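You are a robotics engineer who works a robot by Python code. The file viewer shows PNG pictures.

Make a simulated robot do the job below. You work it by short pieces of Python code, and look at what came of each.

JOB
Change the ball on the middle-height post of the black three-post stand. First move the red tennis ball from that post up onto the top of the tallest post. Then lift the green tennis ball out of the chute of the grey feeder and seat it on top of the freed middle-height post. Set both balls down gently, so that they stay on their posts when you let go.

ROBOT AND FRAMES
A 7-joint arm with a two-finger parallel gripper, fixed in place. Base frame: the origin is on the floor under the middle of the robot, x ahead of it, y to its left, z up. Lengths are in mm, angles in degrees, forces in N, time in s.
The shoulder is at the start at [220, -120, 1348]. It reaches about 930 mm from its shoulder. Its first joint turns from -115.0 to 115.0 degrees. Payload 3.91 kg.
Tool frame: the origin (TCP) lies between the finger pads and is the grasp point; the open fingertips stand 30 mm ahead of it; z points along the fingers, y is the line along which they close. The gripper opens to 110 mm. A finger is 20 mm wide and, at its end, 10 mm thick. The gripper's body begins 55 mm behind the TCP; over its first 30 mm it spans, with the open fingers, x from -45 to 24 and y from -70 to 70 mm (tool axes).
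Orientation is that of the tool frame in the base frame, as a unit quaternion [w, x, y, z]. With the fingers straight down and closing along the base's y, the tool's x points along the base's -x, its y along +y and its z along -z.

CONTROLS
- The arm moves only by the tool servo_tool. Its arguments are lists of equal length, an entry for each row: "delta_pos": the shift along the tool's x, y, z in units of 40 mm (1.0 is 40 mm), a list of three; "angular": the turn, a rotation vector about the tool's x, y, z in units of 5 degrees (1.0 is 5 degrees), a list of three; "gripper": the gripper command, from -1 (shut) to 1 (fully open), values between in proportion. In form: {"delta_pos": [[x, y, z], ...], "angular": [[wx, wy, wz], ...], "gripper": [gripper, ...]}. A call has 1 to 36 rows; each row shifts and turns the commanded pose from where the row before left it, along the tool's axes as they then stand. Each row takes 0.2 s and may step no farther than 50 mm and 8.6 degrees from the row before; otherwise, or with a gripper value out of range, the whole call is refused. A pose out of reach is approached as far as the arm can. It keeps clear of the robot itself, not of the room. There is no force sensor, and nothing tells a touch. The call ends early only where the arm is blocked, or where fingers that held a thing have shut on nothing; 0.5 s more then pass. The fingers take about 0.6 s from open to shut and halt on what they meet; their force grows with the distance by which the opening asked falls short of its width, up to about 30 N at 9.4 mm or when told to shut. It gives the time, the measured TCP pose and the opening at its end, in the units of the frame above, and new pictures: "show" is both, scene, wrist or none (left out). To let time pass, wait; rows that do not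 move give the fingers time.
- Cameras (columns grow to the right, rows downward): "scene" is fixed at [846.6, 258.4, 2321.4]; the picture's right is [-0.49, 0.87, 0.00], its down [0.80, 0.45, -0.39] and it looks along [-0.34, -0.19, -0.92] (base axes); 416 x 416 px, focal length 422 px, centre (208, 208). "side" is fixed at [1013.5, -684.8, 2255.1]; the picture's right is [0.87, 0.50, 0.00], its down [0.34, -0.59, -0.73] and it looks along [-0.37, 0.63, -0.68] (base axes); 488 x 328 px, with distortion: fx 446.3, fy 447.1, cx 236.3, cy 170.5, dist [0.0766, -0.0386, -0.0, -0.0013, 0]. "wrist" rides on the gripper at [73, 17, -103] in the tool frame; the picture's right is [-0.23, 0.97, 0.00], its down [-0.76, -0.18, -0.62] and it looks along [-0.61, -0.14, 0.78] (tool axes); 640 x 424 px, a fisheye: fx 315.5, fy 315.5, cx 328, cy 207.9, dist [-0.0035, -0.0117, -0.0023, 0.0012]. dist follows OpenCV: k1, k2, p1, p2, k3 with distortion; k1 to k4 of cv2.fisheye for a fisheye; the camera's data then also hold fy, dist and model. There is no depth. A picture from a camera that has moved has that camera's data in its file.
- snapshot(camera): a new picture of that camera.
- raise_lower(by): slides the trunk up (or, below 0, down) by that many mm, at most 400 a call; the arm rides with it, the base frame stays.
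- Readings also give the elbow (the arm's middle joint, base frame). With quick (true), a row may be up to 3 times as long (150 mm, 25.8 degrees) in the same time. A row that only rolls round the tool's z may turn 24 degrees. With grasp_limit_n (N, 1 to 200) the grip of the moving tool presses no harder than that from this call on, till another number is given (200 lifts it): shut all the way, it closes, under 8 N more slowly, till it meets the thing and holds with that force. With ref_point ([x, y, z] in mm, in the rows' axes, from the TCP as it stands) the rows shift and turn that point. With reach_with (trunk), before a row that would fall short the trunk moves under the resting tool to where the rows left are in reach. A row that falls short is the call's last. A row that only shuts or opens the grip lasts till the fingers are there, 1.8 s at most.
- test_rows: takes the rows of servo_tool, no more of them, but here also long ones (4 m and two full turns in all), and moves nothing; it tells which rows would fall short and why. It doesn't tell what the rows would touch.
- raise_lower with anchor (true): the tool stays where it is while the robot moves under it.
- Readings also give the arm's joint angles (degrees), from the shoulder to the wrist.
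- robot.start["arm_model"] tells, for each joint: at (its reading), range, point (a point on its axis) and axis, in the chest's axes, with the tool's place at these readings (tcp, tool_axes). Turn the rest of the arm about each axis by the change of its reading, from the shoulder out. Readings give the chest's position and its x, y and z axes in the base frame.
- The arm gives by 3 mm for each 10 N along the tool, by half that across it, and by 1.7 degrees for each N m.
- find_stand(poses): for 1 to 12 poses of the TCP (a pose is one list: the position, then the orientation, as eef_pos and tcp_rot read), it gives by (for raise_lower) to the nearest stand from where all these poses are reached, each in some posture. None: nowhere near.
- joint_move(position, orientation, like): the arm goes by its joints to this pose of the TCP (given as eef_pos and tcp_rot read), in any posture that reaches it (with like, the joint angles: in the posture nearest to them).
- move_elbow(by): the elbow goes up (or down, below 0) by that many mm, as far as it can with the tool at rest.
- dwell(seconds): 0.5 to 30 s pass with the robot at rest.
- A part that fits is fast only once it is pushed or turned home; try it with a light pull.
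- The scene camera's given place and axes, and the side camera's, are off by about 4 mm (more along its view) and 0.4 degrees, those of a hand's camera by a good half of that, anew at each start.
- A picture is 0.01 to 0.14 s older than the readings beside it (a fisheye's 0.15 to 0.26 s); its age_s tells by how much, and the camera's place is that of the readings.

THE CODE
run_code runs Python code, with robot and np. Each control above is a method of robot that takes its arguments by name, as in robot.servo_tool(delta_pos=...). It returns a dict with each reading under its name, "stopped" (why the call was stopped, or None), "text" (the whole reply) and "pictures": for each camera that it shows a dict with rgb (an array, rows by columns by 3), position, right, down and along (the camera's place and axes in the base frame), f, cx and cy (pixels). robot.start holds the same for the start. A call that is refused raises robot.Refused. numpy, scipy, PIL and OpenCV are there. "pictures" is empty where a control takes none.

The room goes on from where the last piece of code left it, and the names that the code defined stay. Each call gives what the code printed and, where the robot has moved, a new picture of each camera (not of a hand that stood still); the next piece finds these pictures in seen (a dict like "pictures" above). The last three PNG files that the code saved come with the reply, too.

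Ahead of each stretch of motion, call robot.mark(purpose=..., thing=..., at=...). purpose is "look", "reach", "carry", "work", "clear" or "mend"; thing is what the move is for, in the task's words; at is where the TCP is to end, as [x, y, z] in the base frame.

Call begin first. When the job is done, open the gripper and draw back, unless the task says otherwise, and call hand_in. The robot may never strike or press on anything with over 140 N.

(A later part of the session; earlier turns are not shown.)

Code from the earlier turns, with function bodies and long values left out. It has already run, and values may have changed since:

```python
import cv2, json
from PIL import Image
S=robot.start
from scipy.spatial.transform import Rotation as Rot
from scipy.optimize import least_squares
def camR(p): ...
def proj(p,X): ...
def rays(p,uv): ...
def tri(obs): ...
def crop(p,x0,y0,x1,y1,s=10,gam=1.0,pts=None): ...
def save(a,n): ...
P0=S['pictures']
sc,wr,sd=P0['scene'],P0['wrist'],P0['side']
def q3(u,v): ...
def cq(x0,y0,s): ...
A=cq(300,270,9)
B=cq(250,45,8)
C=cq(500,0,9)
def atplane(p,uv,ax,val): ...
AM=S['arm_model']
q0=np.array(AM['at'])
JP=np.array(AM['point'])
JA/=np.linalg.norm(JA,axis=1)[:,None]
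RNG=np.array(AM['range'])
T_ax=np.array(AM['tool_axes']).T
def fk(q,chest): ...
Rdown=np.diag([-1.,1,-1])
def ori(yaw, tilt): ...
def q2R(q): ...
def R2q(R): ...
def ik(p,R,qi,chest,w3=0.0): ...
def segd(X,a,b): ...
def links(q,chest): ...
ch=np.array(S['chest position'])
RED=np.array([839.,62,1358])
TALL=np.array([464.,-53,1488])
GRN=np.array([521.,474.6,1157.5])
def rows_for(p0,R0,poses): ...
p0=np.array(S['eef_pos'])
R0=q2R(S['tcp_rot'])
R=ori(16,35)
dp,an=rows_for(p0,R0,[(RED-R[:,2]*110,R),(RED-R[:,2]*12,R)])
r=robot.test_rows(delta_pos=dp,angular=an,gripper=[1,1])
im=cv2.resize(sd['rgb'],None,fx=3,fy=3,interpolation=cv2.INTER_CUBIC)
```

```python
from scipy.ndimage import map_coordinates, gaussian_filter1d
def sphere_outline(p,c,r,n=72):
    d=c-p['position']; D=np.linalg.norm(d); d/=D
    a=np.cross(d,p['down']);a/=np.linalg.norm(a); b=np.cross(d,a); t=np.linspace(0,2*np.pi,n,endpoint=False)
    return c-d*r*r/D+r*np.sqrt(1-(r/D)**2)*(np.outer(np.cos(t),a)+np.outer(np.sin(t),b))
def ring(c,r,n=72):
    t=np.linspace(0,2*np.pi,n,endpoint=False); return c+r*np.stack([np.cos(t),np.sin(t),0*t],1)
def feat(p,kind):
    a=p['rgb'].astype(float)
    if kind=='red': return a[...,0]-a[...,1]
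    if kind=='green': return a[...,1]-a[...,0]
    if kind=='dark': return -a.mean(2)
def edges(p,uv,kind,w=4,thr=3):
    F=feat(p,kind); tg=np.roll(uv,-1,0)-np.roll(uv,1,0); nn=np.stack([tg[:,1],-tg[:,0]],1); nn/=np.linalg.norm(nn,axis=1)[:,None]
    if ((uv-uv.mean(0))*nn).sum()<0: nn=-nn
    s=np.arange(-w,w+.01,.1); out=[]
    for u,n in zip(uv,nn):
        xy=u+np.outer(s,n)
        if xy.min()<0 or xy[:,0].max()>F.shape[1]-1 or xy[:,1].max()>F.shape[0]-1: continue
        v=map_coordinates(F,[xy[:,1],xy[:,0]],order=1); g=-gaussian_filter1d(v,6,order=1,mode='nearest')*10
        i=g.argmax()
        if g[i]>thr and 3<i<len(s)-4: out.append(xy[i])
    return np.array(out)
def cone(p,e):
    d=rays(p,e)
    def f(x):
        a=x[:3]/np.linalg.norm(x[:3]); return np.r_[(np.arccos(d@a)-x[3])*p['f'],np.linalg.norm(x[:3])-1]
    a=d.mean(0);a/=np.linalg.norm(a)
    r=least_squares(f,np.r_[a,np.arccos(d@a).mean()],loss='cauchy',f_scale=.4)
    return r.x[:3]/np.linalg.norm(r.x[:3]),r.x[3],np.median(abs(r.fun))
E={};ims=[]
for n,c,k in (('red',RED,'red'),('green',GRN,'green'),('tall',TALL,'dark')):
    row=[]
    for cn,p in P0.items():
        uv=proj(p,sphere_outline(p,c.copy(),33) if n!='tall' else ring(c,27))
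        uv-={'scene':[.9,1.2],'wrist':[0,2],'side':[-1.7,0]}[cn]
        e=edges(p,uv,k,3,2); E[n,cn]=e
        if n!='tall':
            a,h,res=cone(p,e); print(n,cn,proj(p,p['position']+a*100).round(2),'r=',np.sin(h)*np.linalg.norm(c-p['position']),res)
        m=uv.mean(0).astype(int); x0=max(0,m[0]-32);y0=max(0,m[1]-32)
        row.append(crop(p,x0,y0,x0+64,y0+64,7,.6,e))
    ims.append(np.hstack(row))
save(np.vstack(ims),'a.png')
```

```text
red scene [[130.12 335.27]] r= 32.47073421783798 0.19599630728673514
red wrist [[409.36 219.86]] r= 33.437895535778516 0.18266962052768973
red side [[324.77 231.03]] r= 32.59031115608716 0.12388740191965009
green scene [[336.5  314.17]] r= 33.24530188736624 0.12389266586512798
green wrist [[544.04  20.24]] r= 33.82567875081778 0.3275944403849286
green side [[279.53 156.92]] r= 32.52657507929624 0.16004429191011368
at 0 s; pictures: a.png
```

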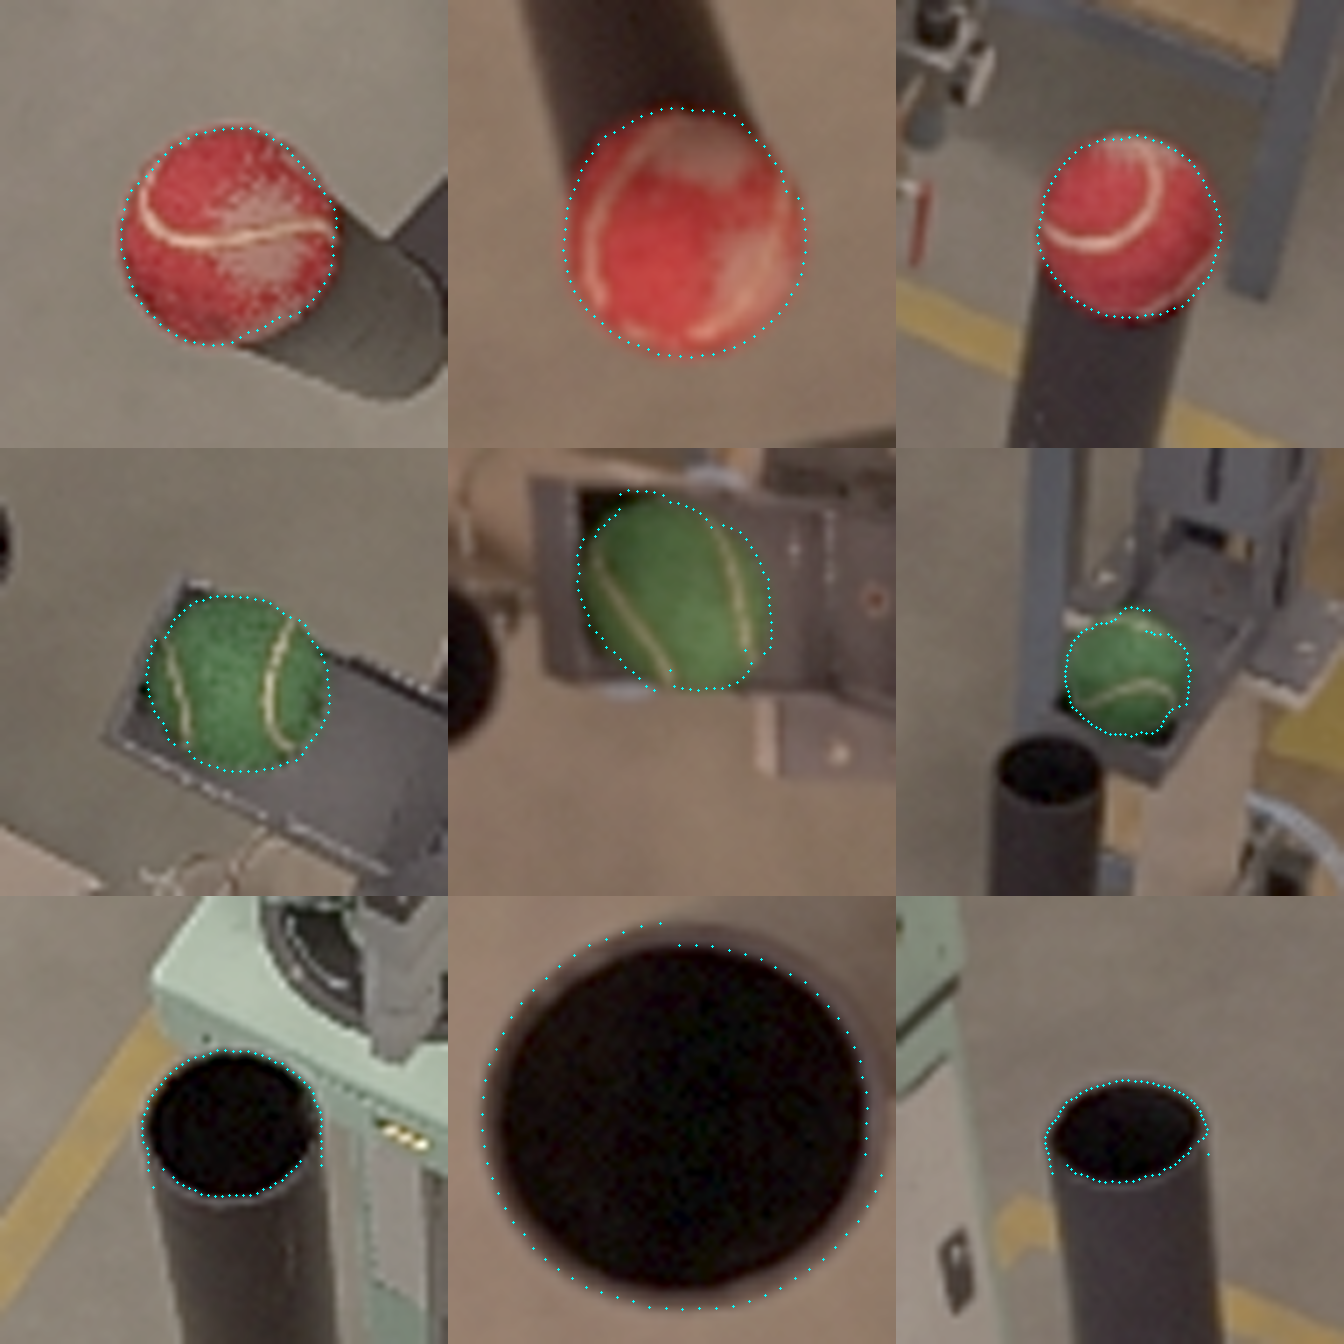

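```python
from scipy.interpolate import BSpline
cur=dict(p=np.array(S['eef_pos']),R=q2R(S['tcp_rot']),q=np.array(S['joint angles']),ch=ch.copy())
def upd(r):
    cur.update(p=np.array(r['eef_pos']),R=q2R(r['tcp_rot']),q=np.array(r['joint angles']),ch=np.array(r['chest position'])); print(r['text'])
def path(way,step=32,astep=5.5,nmin=4,start=None):
    # way: control poses (p,R); a clamped B-spline from the present pose, with soft start and stop
    ps,Rs=start or (cur['p'],cur['R'])
    Cp=np.array([np.r_[ps,0,0,0]]+[np.r_[p,Rot.from_matrix(R@Rs.T).as_rotvec()] for p,R in way])
    k=min(2,len(Cp)-1); kn=np.r_[[0]*k,np.linspace(0,1,len(Cp)-k+1),[1]*k]
    u=np.linspace(0,1,1500); X=BSpline(kn,Cp,k)(u); d=np.diff(X,axis=0)
    cost=np.maximum(np.linalg.norm(d[:,:3],axis=1)/step,np.degrees(np.linalg.norm(d[:,3:],axis=1))/astep); cs=np.r_[0,np.cumsum(cost)]
    n=nmin
    while True:
        i=np.arange(n)+.5; v=np.minimum(1,np.minimum(i,n-i)/2.5)
        if v.sum()>=cs[-1]: break
        n+=1
    s=np.cumsum(v)/v.sum()*cs[-1]; Y=BSpline(kn,Cp,k)(np.interp(s,cs,u))
    return [(y[:3],Rot.from_rotvec(y[3:]).as_matrix()@Rs) for y in Y]
def check(poses,obst=None,verbose=False):
    obst=TALL+[0,0,22] if obst is None else obst
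    q=cur['q']; worst=1e9
    for p,R in poses:
        q,e=ik(p,R,q,cur['ch'],.002); L=links(q,cur['ch'])
        d={k:round(segd(obst,*v)-33) for k,v in L.items()}
        if verbose: print(p.round(0),q.round(0),round(e,1),d)
    dp,an=rows_for(cur['p'],cur['R'],poses)
    print(len(poses),'rows:',robot.test_rows(delta_pos=dp,angular=an,gripper=[1]*len(dp))['text'])
def go(poses,g,**kw):
    dp,an=rows_for(cur['p'],cur['R'],poses)
    g=[float(g)]*len(dp) if np.isscalar(g) else [float(x) for x in g]
    r=robot.servo_tool(delta_pos=dp,angular=an,gripper=g,**kw); upd(r); print('aim',poses[-1][0].round(1),'stopped',r['stopped']); return r
Rm=ori(16,35)
pre=RED-Rm[:,2]*95
ps=path([(pre,Rm)])
check(ps,verbose=True)
robot.mark(purpose='reach',thing='red tennis ball',at=(RED-Rm[:,2]*14).tolist())
r=go(ps,1)
```

```text
[ 507.  -16. 1692.] [-23.  -5.  -3.  72.  -1. 112.  20.] 0.0 {'upper': 232, 'upper2': 217, 'fore': 305, 'fore2': 280, 'hand': 158}
[ 521.  -13. 1680.] [-23.  -5.  -3.  74.  -1. 108.  19.] 0.0 {'upper': 232, 'upper2': 217, 'fore': 298, 'fore2': 275, 'hand': 150}
[ 543.   -8. 1659.] [-23.  -4.  -3.  78.  -1. 102.  18.] 0.0 {'upper': 231, 'upper2': 215, 'fore': 286, 'fore2': 265, 'hand': 142}
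[ 566.   -3. 1638.] [-23.  -3.  -3.  81.  -2.  95.  16.] 0.0 {'upper': 229, 'upper2': 213, 'fore': 272, 'fore2': 253, 'hand': 138}
[ 588.    2. 1618.] [-23.  -2.  -3.  84.  -2.  88.  15.] 0.0 {'upper': 226, 'upper2': 210, 'fore': 258, 'fore2': 240, 'hand': 141}
[ 611.    7. 1597.] [-23.  -1.  -4.  86.  -2.  82.  13.] 0.0 {'upper': 223, 'upper2': 206, 'fore': 243, 'fore2': 226, 'hand': 148}
[ 633.   13. 1576.] [-23.   0.  -4.  89.  -2.  75.  12.] 0.0 {'upper': 219, 'upper2': 202, 'fore': 228, 'fore2': 212, 'hand': 160}
[ 656.   18. 1556.] [-22.   2.  -4.  91.  -2.  68.  10.] 0.0 {'upper': 214, 'upper2': 196, 'fore': 213, 'fore2': 197, 'hand': 175}
[ 678.   23. 1535.] [-22.   4.  -4.  93.  -2.  62.   9.] 0.0 {'upper': 208, 'upper2': 189, 'fore': 198, 'fore2': 183, 'hand': 188}
[ 701.   28. 1514.] [-22.   6.  -4.  94.  -2.  55.   7.] 0.0 {'upper': 201, 'upper2': 181, 'fore': 184, 'fore2': 168, 'hand': 197}
[ 724.   33. 1494.] [-21.   9.  -4.  95.  -1.  49.   5.] 0.0 {'upper': 193, 'upper2': 172, 'fore': 171, 'fore2': 155, 'hand': 203}
[ 746.   38. 1473.] [-20.  11.  -4.  96.  -0.  43.   3.] 0.0 {'upper': 183, 'upper2': 161, 'fore': 159, 'fore2': 141, 'hand': 205}
[ 769.   43. 1452.] [-19.  14.  -3.  96.   0.  37.   1.] 0.0 {'upper': 172, 'upper2': 149, 'fore': 148, 'fore2': 129, 'hand': 205}
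[ 782.   46. 1440.] [-19.  16.  -3.  96.   1.  33.   0.] 0.0 {'upper': 165, 'upper2': 141, 'fore': 142, 'fore2': 122, 'hand': 206}
[ 787.   47. 1436.] [-19.  17.  -3.  96.   1.  32.  -0.] 0.0 {'upper': 162, 'upper2': 138, 'fore': 140, 'fore2': 120, 'hand': 206}
15 rows: every row is in reach
t: 4.0
eef_pos: [786.5, 46.9, 1435.9]
tcp_rot: [0.295, -0.133, 0.945, 0.043]
gripper_width: 110.0
joint angles: [-18.5, 16.7, -2.3, 96.5, 0.8, 32.0, 0.0]
elbow: [358.9, -73.8, 1699.7]
joints allow a turn about the tool's z of: [220.0, -220.0]
trunk travel left (down, up): [-923.0, 67.0]
chest position: [221.7, -0.4, 1346.8]
chest axes: [[1.0, 0.0, -0.0009], [0.0, 1.0, 0.0003], [0.0009, -0.0003, 1.0]]
aim [ 786.6   47.  1435.8] stopped None
at 4 s; pictures: scene, wrist, side
```

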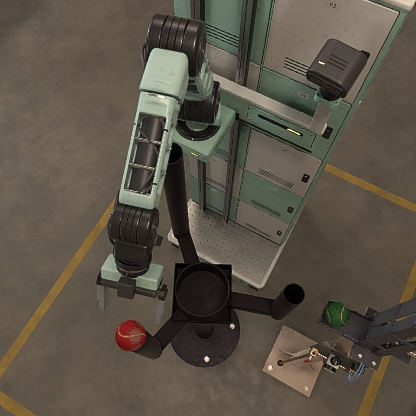

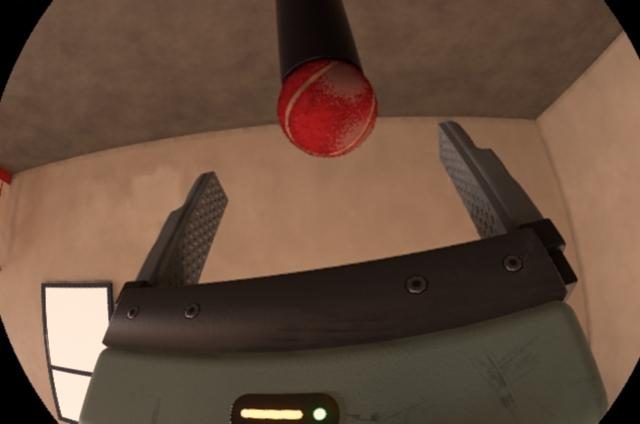

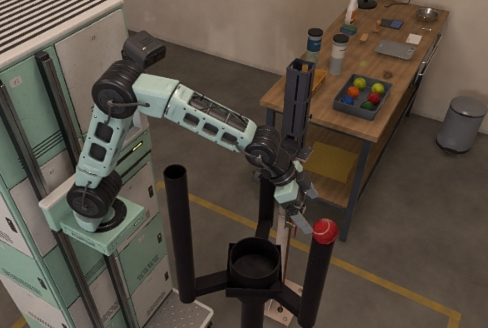

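```python
P1=dict(seen); pose1=(cur['p'].copy(),cur['R'].copy()); pose0=(np.array(S['eef_pos']),q2R(S['tcp_rot']))
p=P1['wrist']
uv=proj(p,sphere_outline(p,RED.copy(),33,120)); e=edges(p,uv,'red',8,3)
e2=e[e[:,1]>84]
a,h,res=cone(p,e2); print(a,h,res)
for rr in (32.5,33,33.5):
    c=p['position']+a*rr/np.sin(h); print(rr,c, cur['R'].T@(c-cur['p']))
E['red','w1']=e2
print(tri([(p,proj(p,c)[0]),(wr,(409.36,219.86)),(sc,(130.12,335.27)),(sd,(324.77,231.03))]))
tips=np.array([[x,y,30] for x in(-10,10) for y in (-65,-55,55,65)])
W=tips@cur['R'].T+cur['p']
save(crop(p,180,30,500,230,5,.7,np.vstack([e,proj(p,W)])),'a.png')
save(np.hstack([crop(P1['scene'],90,265,180,355,9,.7,proj(sc,W)),crop(P1['side'],260,165,350,255,9,.7,proj(sd,W))]),'b.png')
```

```text
[ 0.80201382  0.14432661 -0.57960648] 0.1551271752588015 0.31358837340781953
32.5 [ 836.20213078   61.55883755 1356.28084388] [ 2.71793125  0.1025303  94.95786266]
33 [ 838.79754817   62.02589658 1354.40516455] [ 1.62837103 -0.1724749  97.99261787]
33.5 [ 841.39296557   62.49295562 1352.52948523] [  0.5388108   -0.4474801  101.02737308]
(array([ 839.45868528,   62.09848629, 1356.31853283]), [array([0.4, 2.8]), array([-0.5,  1. ]), array([1.5, 1.1]), array([-1.5,  0.8])])
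at 4 s; pictures: a.png, b.png
```

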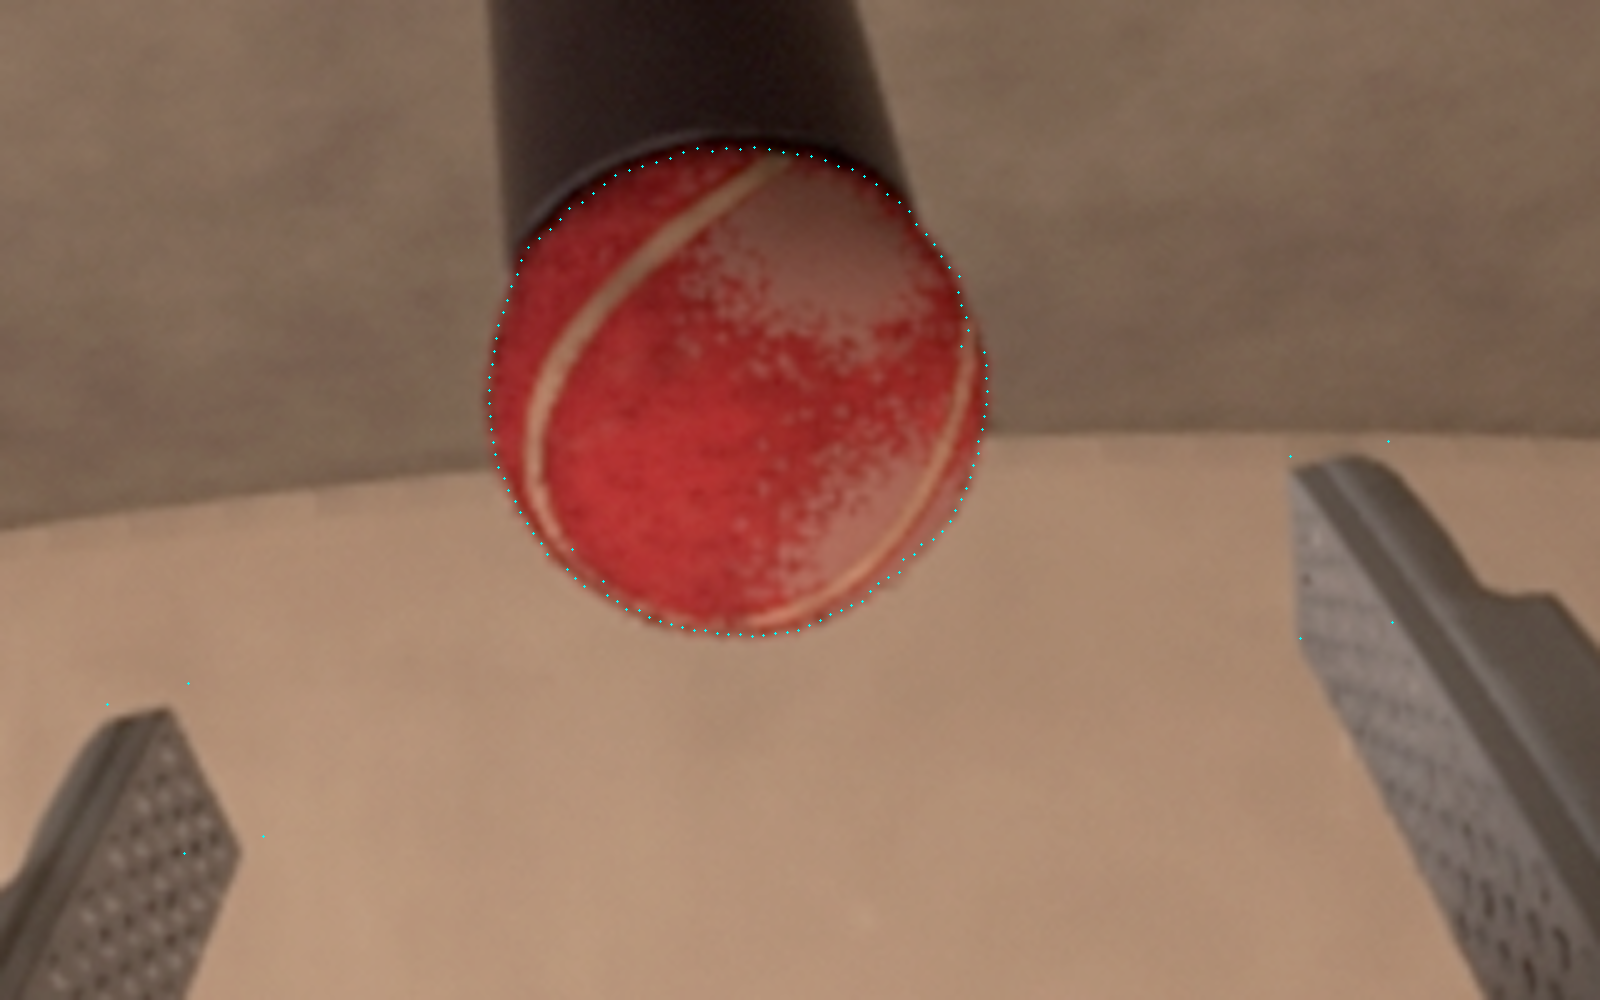

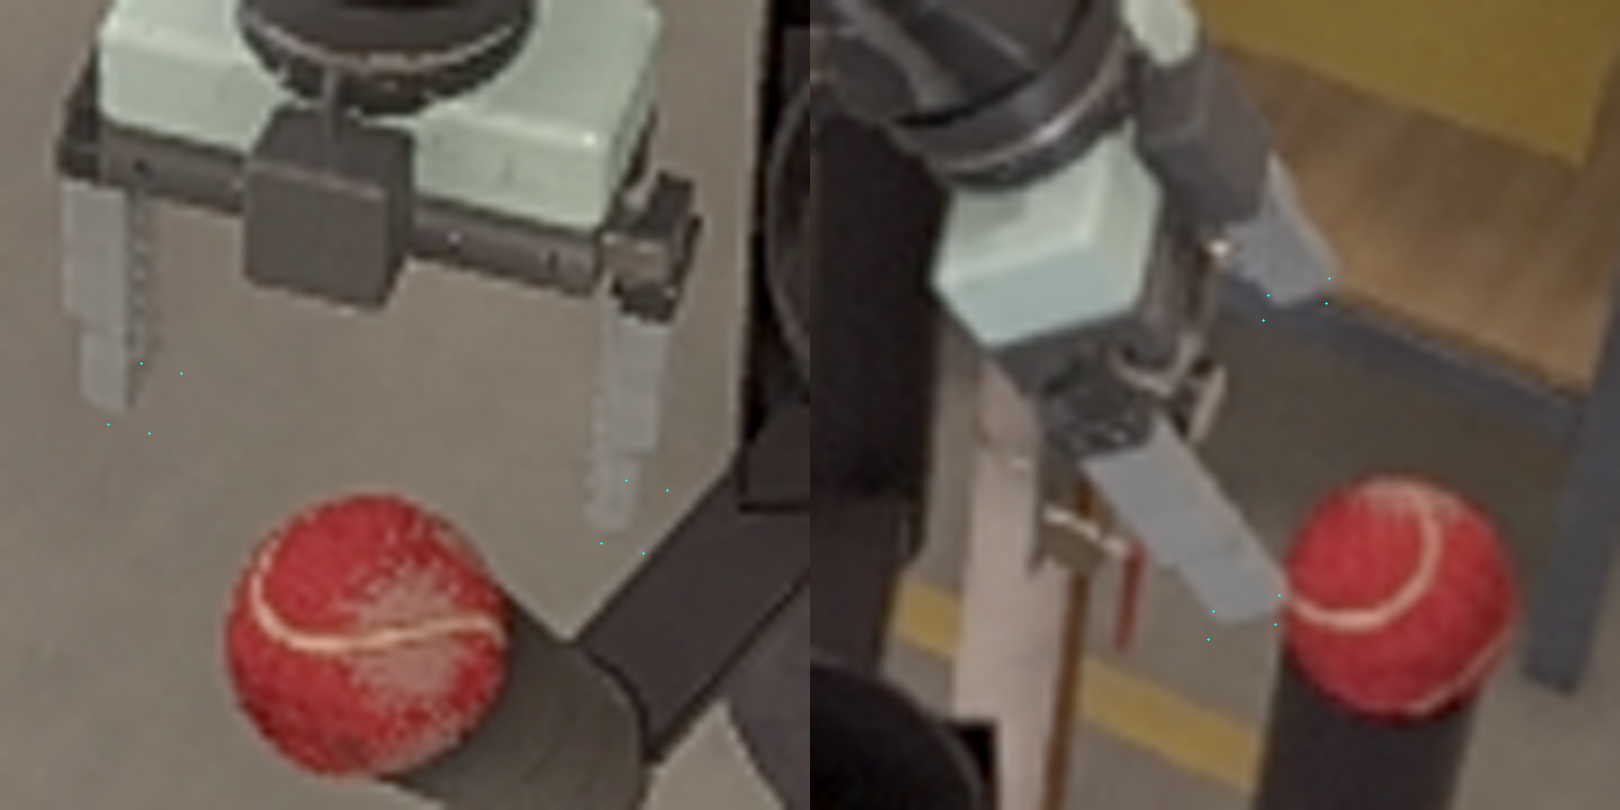

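```python
def adj(p,x):
    R=camR(p); q=dict(p); q['position']=p['position']+R.T@x[:3]
    R2=Rot.from_rotvec(np.radians(x[3:6])).as_matrix().T@R
    q['right'],q['down'],q['along']=R2; return q
# inner rim of tall post from log-brightness
def feat(p,kind):
    a=p['rgb'].astype(float)
    if kind=='red': return a[...,0]-a[...,1]
    if kind=='green': return a[...,1]-a[...,0]
    if kind=='dark': return -a.mean(2)
    if kind=='hole': return -np.minimum(a.mean(2),32)
    if kind=='outer': return -np.maximum(a.mean(2),42)
Eh={cn:edges(p,proj(p,ring(TALL,25.5))-{'scene':[.9,1.2],'wrist':[0,2.5],'side':[-1.7,0]}[cn],'hole',3,2) for cn,p in P0.items()}
Eo=edges(wr,proj(wr,ring(TALL,28))-[0,2.5],'outer',3,6)
Wc=cq(180,30,5); Sc=cq(90,265,9); Dc=cq(260,165,9); D0=cq(150,0,8)
def tw(pose,v): return pose[0]+pose[1]@np.array(v,float)
known=[('wrist',P1['wrist'],pose1,(10,-55,30),Wc(170,708),1.5),('wrist',P1['wrist'],pose1,(-10,-55,30),Wc(242,850),1.5),('wrist',P1['wrist'],pose1,(10,55,30),Wc(1290,469),1.5),('wrist',P1['wrist'],pose1,(-10,55,30),Wc(1299,650),1.5),
 ('scene',sc,pose1,(-10,-60,30),Sc(103,408),.5),('scene',sc,pose1,(-10,60,30),Sc(605,530),.5),
 ('side',sd,pose1,(0,-65,30),Dc(1256-810,618),.6),('side',sd,pose1,(0,55,30),Dc(1310-810,298),.5),
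 ('side',sd,pose0,(0,-65,30),D0(192,988),.6),('side',sd,pose0,(0,55,30),D0(438,770),.5)]
ptobs=[('red','scene',sc,(130.12,335.27),.3),('red','wrist',wr,(409.36,219.86),.4),('red','side',sd,(324.77,231.03),.3),
 ('green','scene',sc,(336.5,314.17),.3),('green','wrist',wr,(544.04,20.24),.5),('green','side',sd,(279.53,156.92),.3),
 ('low','scene',sc,q3(882,881),.5),('low','wrist',wr,q3(1526,92),.6),('low','side',sd,q3(805,513),.5),
 ('b1','scene',sc,A(540,773),.4),('b1','side',sd,B(443,866),.5),('b1','wrist',wr,C(610,393),.6),
 ('b2','scene',sc,A(665,842),.4),('b2','side',sd,B(476,826),.5),('b2','wrist',wr,C(698,398),.6)]
sph=[('red','wrist',P1['wrist'],E['red','w1'])]
rings=[('tall',cn,P0[cn],Eh[cn]) for cn in P0]
pts0=dict(red=RED,green=GRN,tall=TALL,low=np.array([538,347,1199.]),b1=np.array([582,578,1125.]),b2=np.array([582,618,1123.]))
def bundle():
    names=list(pts0); ci={'scene':0,'side':6,'wrist':12}
    sig=np.r_[3,3,6,.3,.3,.3,3,3,6,.3,.3,.3,1.6,1.6,3,.17,.17,.17]
    def un(x): return {c:x[i:i+6] for c,i in ci.items()},{n:x[20+3*i:23+3*i] for i,n in enumerate(names)},x[18],x[19]
    def f(x):
        cs,P,rb,ri=un(x); o=[x[:18]/sig,[(rb-33)/.6]]
        for cn,p,pose,v,uv,s in known: o.append((proj(adj(p,cs[cn]),tw(pose,v))[0]-uv)/s)
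        for n,cn,p,uv,s in ptobs: o.append((proj(adj(p,cs[cn]),P[n])[0]-uv)/s)
        for n,cn,p,e in sph:
            q=adj(p,cs[cn]); d=rays(q,e); v=P[n]-q['position']; D=np.linalg.norm(v)
            o.append(np.clip((np.arccos(d@v/D)-np.arcsin(rb/D))*q['f'],-30,30)/.5*np.sqrt(6/len(e)))
        for n,cn,p,e in rings:
            q=adj(p,cs[cn]); d=rays(q,e); t=(P[n][2]-q['position'][2])/d[:,2]; X=q['position']+t[:,None]*d
            o.append((np.linalg.norm(X-P[n],axis=1)-ri)/t*q['f']/.5*np.sqrt(5/len(e)))
        return np.concatenate(o)
    r=least_squares(f,np.r_[np.zeros(18),33,25,np.concatenate([pts0[n] for n in names])])
    sdv=np.sqrt(np.diag(np.linalg.inv(r.jac.T@r.jac)))
    cs,P,rb,ri=un(r.x); _,SP,_,_=un(sdv)
    print('cost',r.cost,'rb',rb,'ri',ri)
    for c in cs: print(c,cs[c].round(2))
    for n in P: print(n,P[n].round(1),SP[n].round(1))
    return cs,P,rb,ri
CS,PT,rb,ri=bundle()
q=adj(wr,CS['wrist']); d=rays(q,Eo); t=(PT['tall'][2]-q['position'][2])/d[:,2]; print('outer r',np.median(np.linalg.norm(q['position']+t[:,None]*d-PT['tall'],axis=1)))
print(cur['R'].T@(PT['red']-cur['p']))
```

```text
cost 17.659312675464438 rb 32.82863710448825 ri 26.213890013189793
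scene [ 0.82  1.67  5.8  -0.25  0.18 -0.03]
side [-0.92  0.71 -1.43 -0.16 -0.17 -0.1 ]
wrist [ 1.24 -2.04  1.67 -0.07 -0.09  0.11]
red [ 839.9   63.4 1352.3] [0.7 0.4 0.7]
green [ 519.5  480.7 1146.5] [1.2 2.  2.8]
tall [ 462.   -52.5 1479.1] [0.6 0.6 1.1]
low [ 536.7  351.4 1189.3] [1.2 1.8 2.9]
b1 [ 581.8  582.4 1116.7] [1.4 2.5 3.5]
b2 [ 581.8  622.5 1113.9] [1.4 2.7 3.7]
outer r 28.90134175509218
[  1.67432582   0.80936135 100.53810503]
at 4 s; pictures: none, as the robot has not moved
```

```python
RED=np.array([839.7,63.1,1353.0]); TALL=PT['tall'].copy()
gp=RED-Rm[:,2]*15
def G(w): return w/55-1
ps=path([(gp,Rm)],step=24)
n=len(ps)
robot.mark(purpose='reach',thing='red tennis ball',at=gp.tolist())
r=go(ps+[ps[-1]]*2,list(np.linspace(1,G(86),n))+[G(86),-1],grasp_limit_n=14)
```

```text
t: 7.6
eef_pos: [831.2, 62.0, 1366.8]
tcp_rot: [0.297, -0.132, 0.945, 0.042]
gripper_width: 58.7
joint angles: [-18.1, 26.9, -1.9, 93.1, 1.2, 25.1, -0.2]
elbow: [415.5, -55.4, 1671.5]
joints allow a turn about the tool's z of: [220.0, -220.0]
trunk travel left (down, up): [-923.0, 67.0]
chest position: [221.9, -0.4, 1346.7]
chest axes: [[1.0, 0.0, -0.001], [0.0, 1.0, 0.0003], [0.001, -0.0003, 1.0]]
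aim [ 831.4   60.7 1365.3] stopped None
at 8 s; pictures: scene, wrist, side
```

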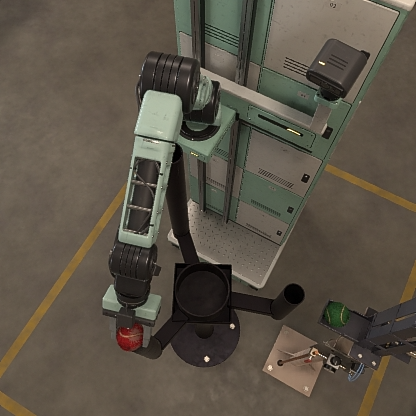

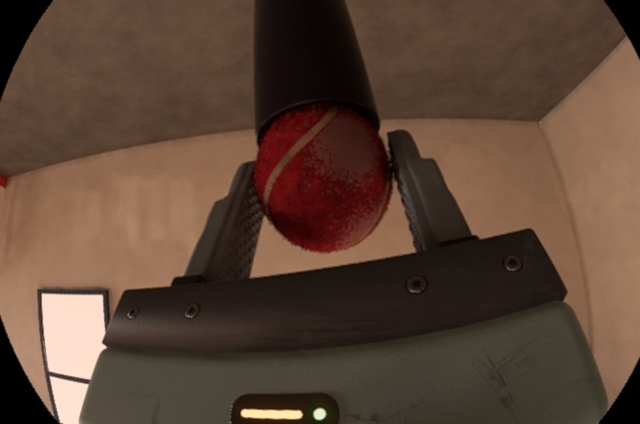

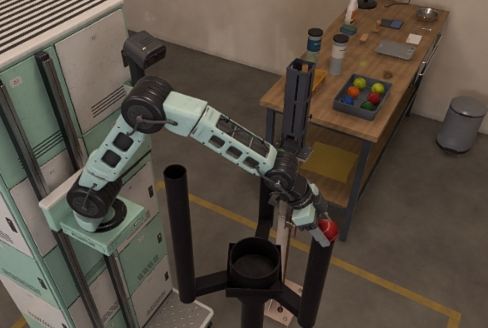

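```python
P2=dict(seen); pose2=(cur['p'].copy(),cur['R'].copy())
p=adj(P2['wrist'],CS['wrist'])
uv=proj(p,sphere_outline(p,RED.copy(),33,120)); e=edges(p,uv,'red',7,2)
e2=e[e[:,1]>140]
a,h,res=cone(p,e2); print(a,h,res)
for rr in (32.5,32.8,33,33.5):
    c=p['position']+a*rr/np.sin(h); print(rr,c, cur['R'].T@(c-cur['p']))
tips=np.array([[x,y,30] for x in(-10,10) for y in (-29.4,29.4)])
W=tips@cur['R'].T+cur['p']; print(W)
save(crop(p,220,70,450,270,6,.55,np.vstack([e,proj(p,W),proj(p,ring(RED-[0,0,20],29,60))])),'a.png')
save(np.hstack([crop(P2['scene'],90,285,180,375,9,.7),crop(P2['side'],270,185,360,275,9,.6)]),'b.png')
```

```text
[ 0.91739503  0.12158181 -0.37895147] 0.2265327307154117 1.0599986677396418
32.5 [ 845.89150329   64.12895866 1351.40324342] [-3.25715219 -1.99772631 21.04359513]
32.8 [ 847.11687403   64.2913563  1350.89707538] [-3.97058357 -2.17818419 22.15829831]
33 [ 847.93378786   64.3996214  1350.55963002] [-4.44620449 -2.29848945 22.90143375]
33.5 [ 849.97607244   64.67028414 1349.71601663] [-5.63525679 -2.59925258 24.75927237]
[[ 863.6533079    40.7037946  1347.88930351]
 [ 847.52374818   97.24823764 1347.94643301]
 [ 847.87684557   36.21504885 1336.44577268]
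 [ 831.74728585   92.75949189 1336.50290218]]
at 8 s; pictures: a.png, b.png
```

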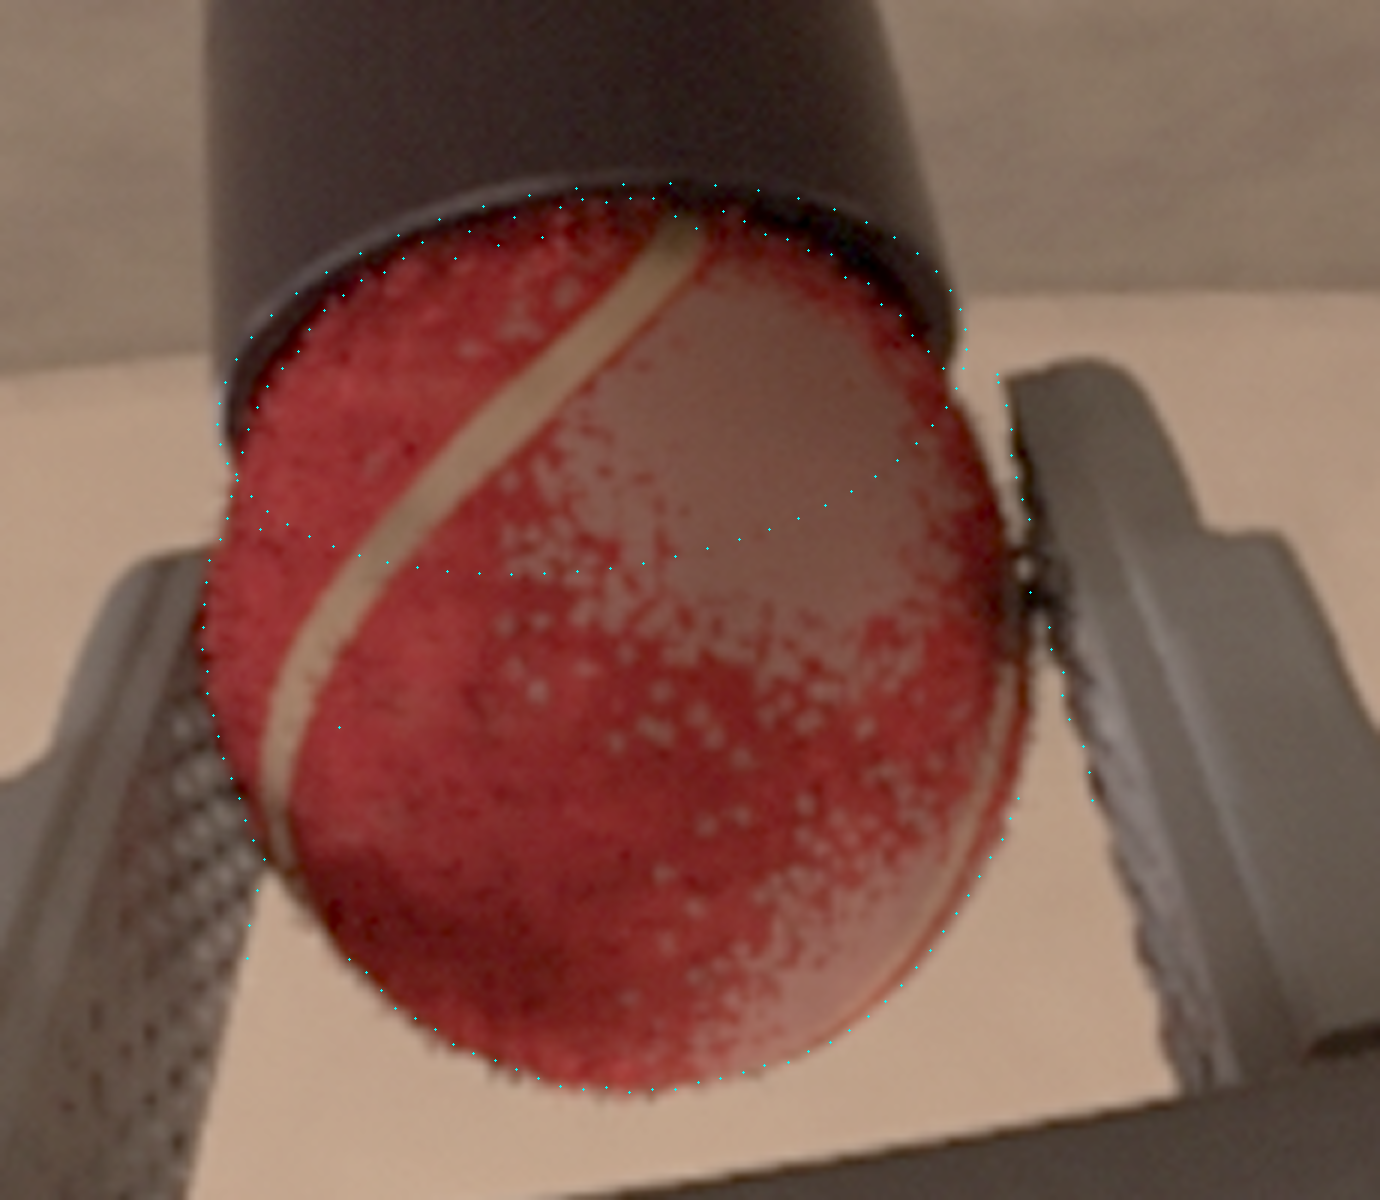

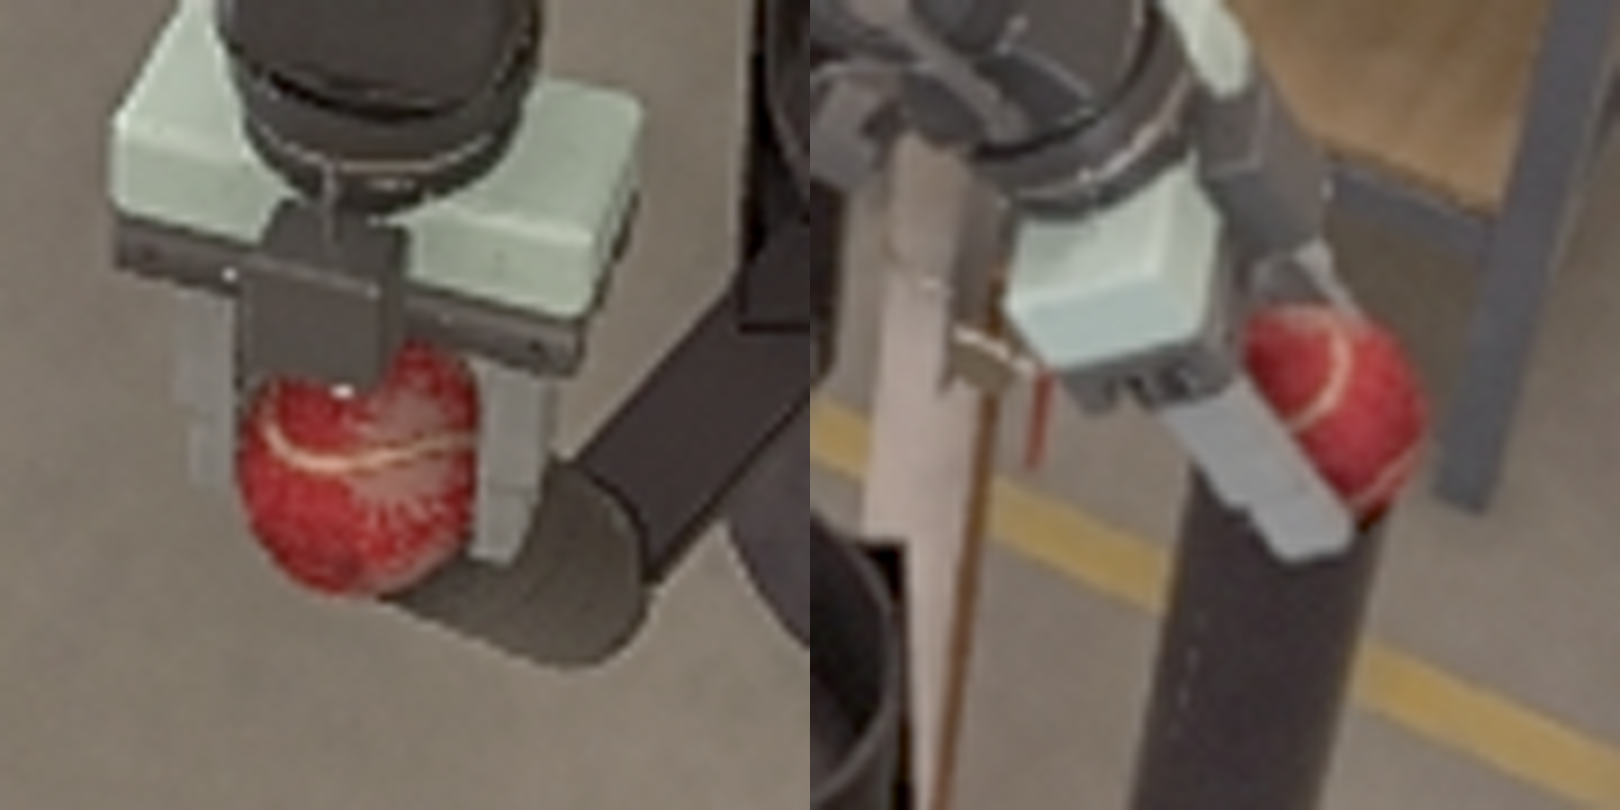

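```python
off=cur['R'].T@(RED+[0,0,1]-cur['p']); print(off)
Rt=ori(16,-10)
seatT=TALL+[0,0,20.5]
endp=seatT-Rt@np.array([0,0,15.5])
hov=endp+[0,0,45]
way=[(cur['p']+[0,0,130],Rm),(np.array([600,-13,1600.]),ori(16,5)),(hov+[15,4,25],Rt),(hov,Rt)]
ps=path(way,step=32)
check(ps+[(endp,Rt),(endp+[0,0,90],Rt)],verbose=True)
```

```text
[ 0.37198222 -1.28628619 15.34624049]
[ 831.   62. 1373.] [-18.  27.  -2.  92.   1.  26.  -0.] 0.0 {'upper': 122, 'upper2': 97, 'fore': 132, 'fore2': 107, 'hand': 239}
[ 830.   62. 1391.] [-18.  25.  -2.  91.   1.  29.  -0.] 0.0 {'upper': 127, 'upper2': 102, 'fore': 139, 'fore2': 113, 'hand': 242}
[ 825.   60. 1422.] [-18.  24.  -2.  88.   1.  34.  -0.] 0.0 {'upper': 135, 'upper2': 111, 'fore': 150, 'fore2': 125, 'hand': 247}
[ 816.   57. 1451.] [-18.  21.  -2.  86.   1.  40.   0.] 0.0 {'upper': 144, 'upper2': 120, 'fore': 161, 'fore2': 136, 'hand': 253}
[ 802.   52. 1478.] [-18.  19.  -2.  84.   1.  45.   0.] 0.0 {'upper': 153, 'upper2': 129, 'fore': 173, 'fore2': 149, 'hand': 259}
[ 783.   46. 1502.] [-18.  17.  -2.  83.   1.  52.   0.] 0.0 {'upper': 162, 'upper2': 139, 'fore': 185, 'fore2': 161, 'hand': 262}
[ 761.   39. 1522.] [-18.  15.  -2.  82.   1.  58.  -0.] 0.0 {'upper': 170, 'upper2': 148, 'fore': 196, 'fore2': 173, 'hand': 257}
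[ 736.   31. 1538.] [-18.  12.  -2.  82.   1.  63.  -0.] 0.0 {'upper': 179, 'upper2': 158, 'fore': 207, 'fore2': 184, 'hand': 246}
[ 709.   23. 1551.] [-18.  10.  -2.  82.   0.  69.  -0.] 0.0 {'upper': 188, 'upper2': 167, 'fore': 216, 'fore2': 194, 'hand': 228}
[ 682.   14. 1563.] [-18.   7.  -2.  82.   0.  75.  -0.] 0.0 {'upper': 196, 'upper2': 176, 'fore': 225, 'fore2': 204, 'hand': 205}
[ 655.    5. 1573.] [-18.   5.  -2.  83.   0.  80.  -0.] 0.0 {'upper': 203, 'upper2': 184, 'fore': 234, 'fore2': 213, 'hand': 180}
[ 626.   -4. 1582.] [-18.   3.  -2.  84.   0.  85.  -0.] 0.0 {'upper': 210, 'upper2': 192, 'fore': 242, 'fore2': 222, 'hand': 156}
[ 598.  -13. 1589.] [-18.   0.  -2.  85.   0.  90.  -0.] 0.0 {'upper': 216, 'upper2': 200, 'fore': 248, 'fore2': 230, 'hand': 133}
[ 569.  -22. 1593.] [-18.  -2.  -2.  87.  -0.  94.  -0.] 0.0 {'upper': 223, 'upper2': 207, 'fore': 253, 'fore2': 236, 'hand': 111}
[ 539.  -31. 1592.] [-18.  -5.  -2.  90.  -0.  97.  -0.] 0.0 {'upper': 229, 'upper2': 215, 'fore': 254, 'fore2': 240, 'hand': 88}
[ 510.  -39. 1587.] [-18.  -8.  -2.  94.  -0. 100.  -0.] 0.0 {'upper': 236, 'upper2': 223, 'fore': 251, 'fore2': 239, 'hand': 66}
[ 482.  -47. 1576.] [-18. -11.  -2.  99.  -0. 101.   0.] 0.0 {'upper': 242, 'upper2': 230, 'fore': 243, 'fore2': 234, 'hand': 45}
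[ 468.  -51. 1565.] [-18. -13.  -2. 102.  -0. 100.   0.] 0.0 {'upper': 245, 'upper2': 234, 'fore': 233, 'fore2': 226, 'hand': 31}
[ 465.  -52. 1560.] [-18. -13.  -2. 104.  -0.  99.   0.] 0.0 {'upper': 246, 'upper2': 235, 'fore': 228, 'fore2': 222, 'hand': 26}
[ 465.  -52. 1515.] [-18. -13.  -2. 112.  -0.  92.   0.] 0.0 {'upper': 246, 'upper2': 236, 'fore': 186, 'fore2': 184, 'hand': -19}
[ 465.  -52. 1605.] [-18. -12.  -2.  95.  -0. 107.   0.] 0.0 {'upper': 244, 'upper2': 233, 'fore': 266, 'fore2': 256, 'hand': 71}
21 rows: every row is in reach
at 8 s; pictures: scene, wrist, side
```

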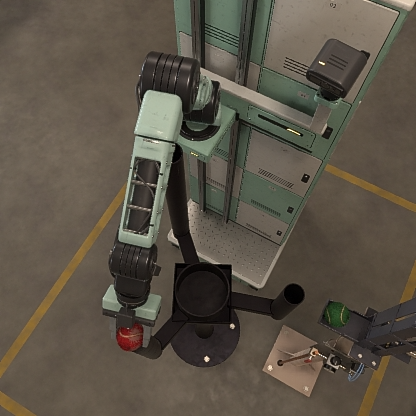

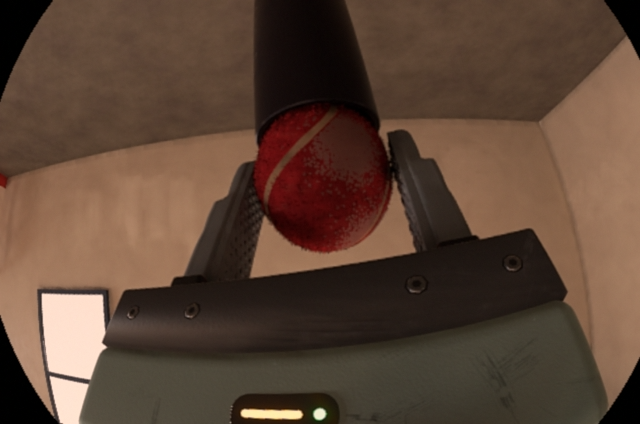

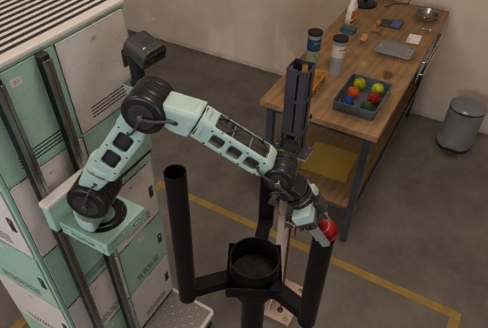

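```python
robot.mark(purpose='carry',thing='red tennis ball to the top of the tallest post',at=endp.tolist())
r=go(ps,-1)
```

```text
t: 12.6
eef_pos: [464.5, -51.3, 1555.1]
tcp_rot: [-0.084, -0.14, 0.986, -0.014]
gripper_width: 47.8
joint angles: [-17.3, -13.7, -1.0, 104.9, -0.4, 98.5, 0.2]
elbow: [169.2, -135.2, 1728.8]
joints allow a turn about the tool's z of: [180.0, -180.0]
trunk travel left (down, up): [-923.0, 67.0]
chest position: [221.3, -0.6, 1346.8]
chest axes: [[1.0, 0.0, -0.0006], [0.0, 1.0, 0.0004], [0.0006, -0.0004, 1.0]]
aim [ 464.6  -51.7 1559.9] stopped None
at 13 s; pictures: scene, wrist, side
```

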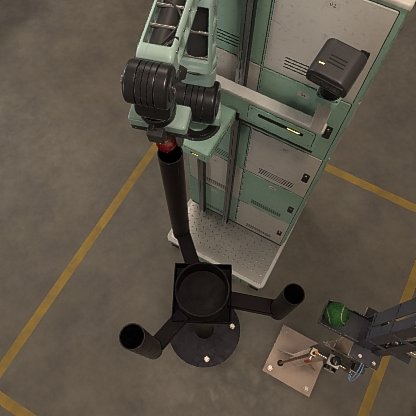

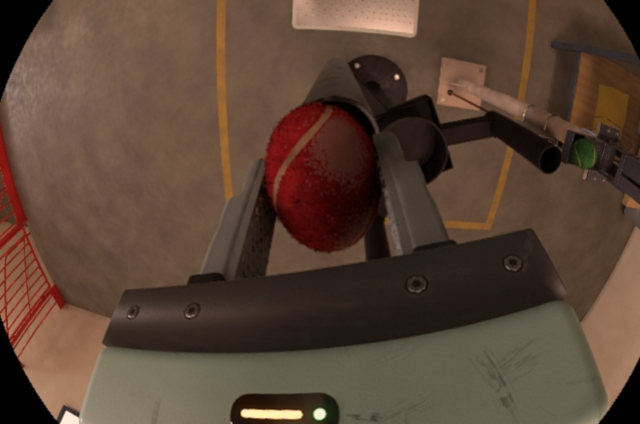

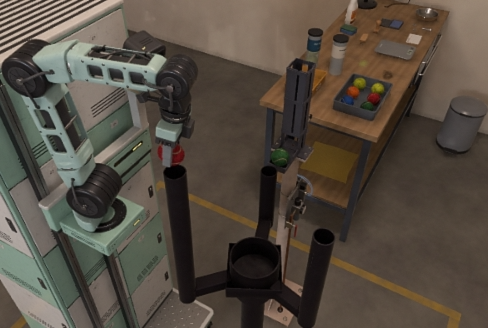

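```python
P3=dict(seen); pose3=(cur['p'].copy(),cur['R'].copy())
p=adj(P3['wrist'],CS['wrist']); ps_=adj(P3['scene'],CS['scene']); pd_=adj(P3['side'],CS['side'])
bc=tw(pose3,(0,0,15.5)); print(bc)
tips=np.array([[x,y,30] for x in(-10,10) for y in (-24,24)]); W=tips@cur['R'].T+cur['p']
def ov(p): return np.vstack([proj(p,sphere_outline(p,bc.copy(),33,48)),proj(p,W),proj(p,ring(TALL,29,48))])
save(crop(p,220,50,450,270,5,.55,ov(p)),'a.png')
save(np.hstack([crop(ps_,135,115,205,185,11,.55,ov(ps_)),crop(pd_,140,120,210,190,11,.55,ov(pd_))]),'b.png')
MID=RED-[0,0,20.5]
save(np.hstack([crop(ps_,105,310,165,370,11,.55,proj(ps_,ring(MID,29,48))),crop(pd_,295,210,355,270,11,.55,proj(pd_,ring(MID,29,48))),crop(p,555,125,615,185,11,.6,proj(p,sphere_outline(p,PT['green'].copy(),33,48)))]),'c.png')
```

```text
[ 461.99082727  -52.09323916 1539.82502622]
at 13 s; pictures: a.png, b.png, c.png
```

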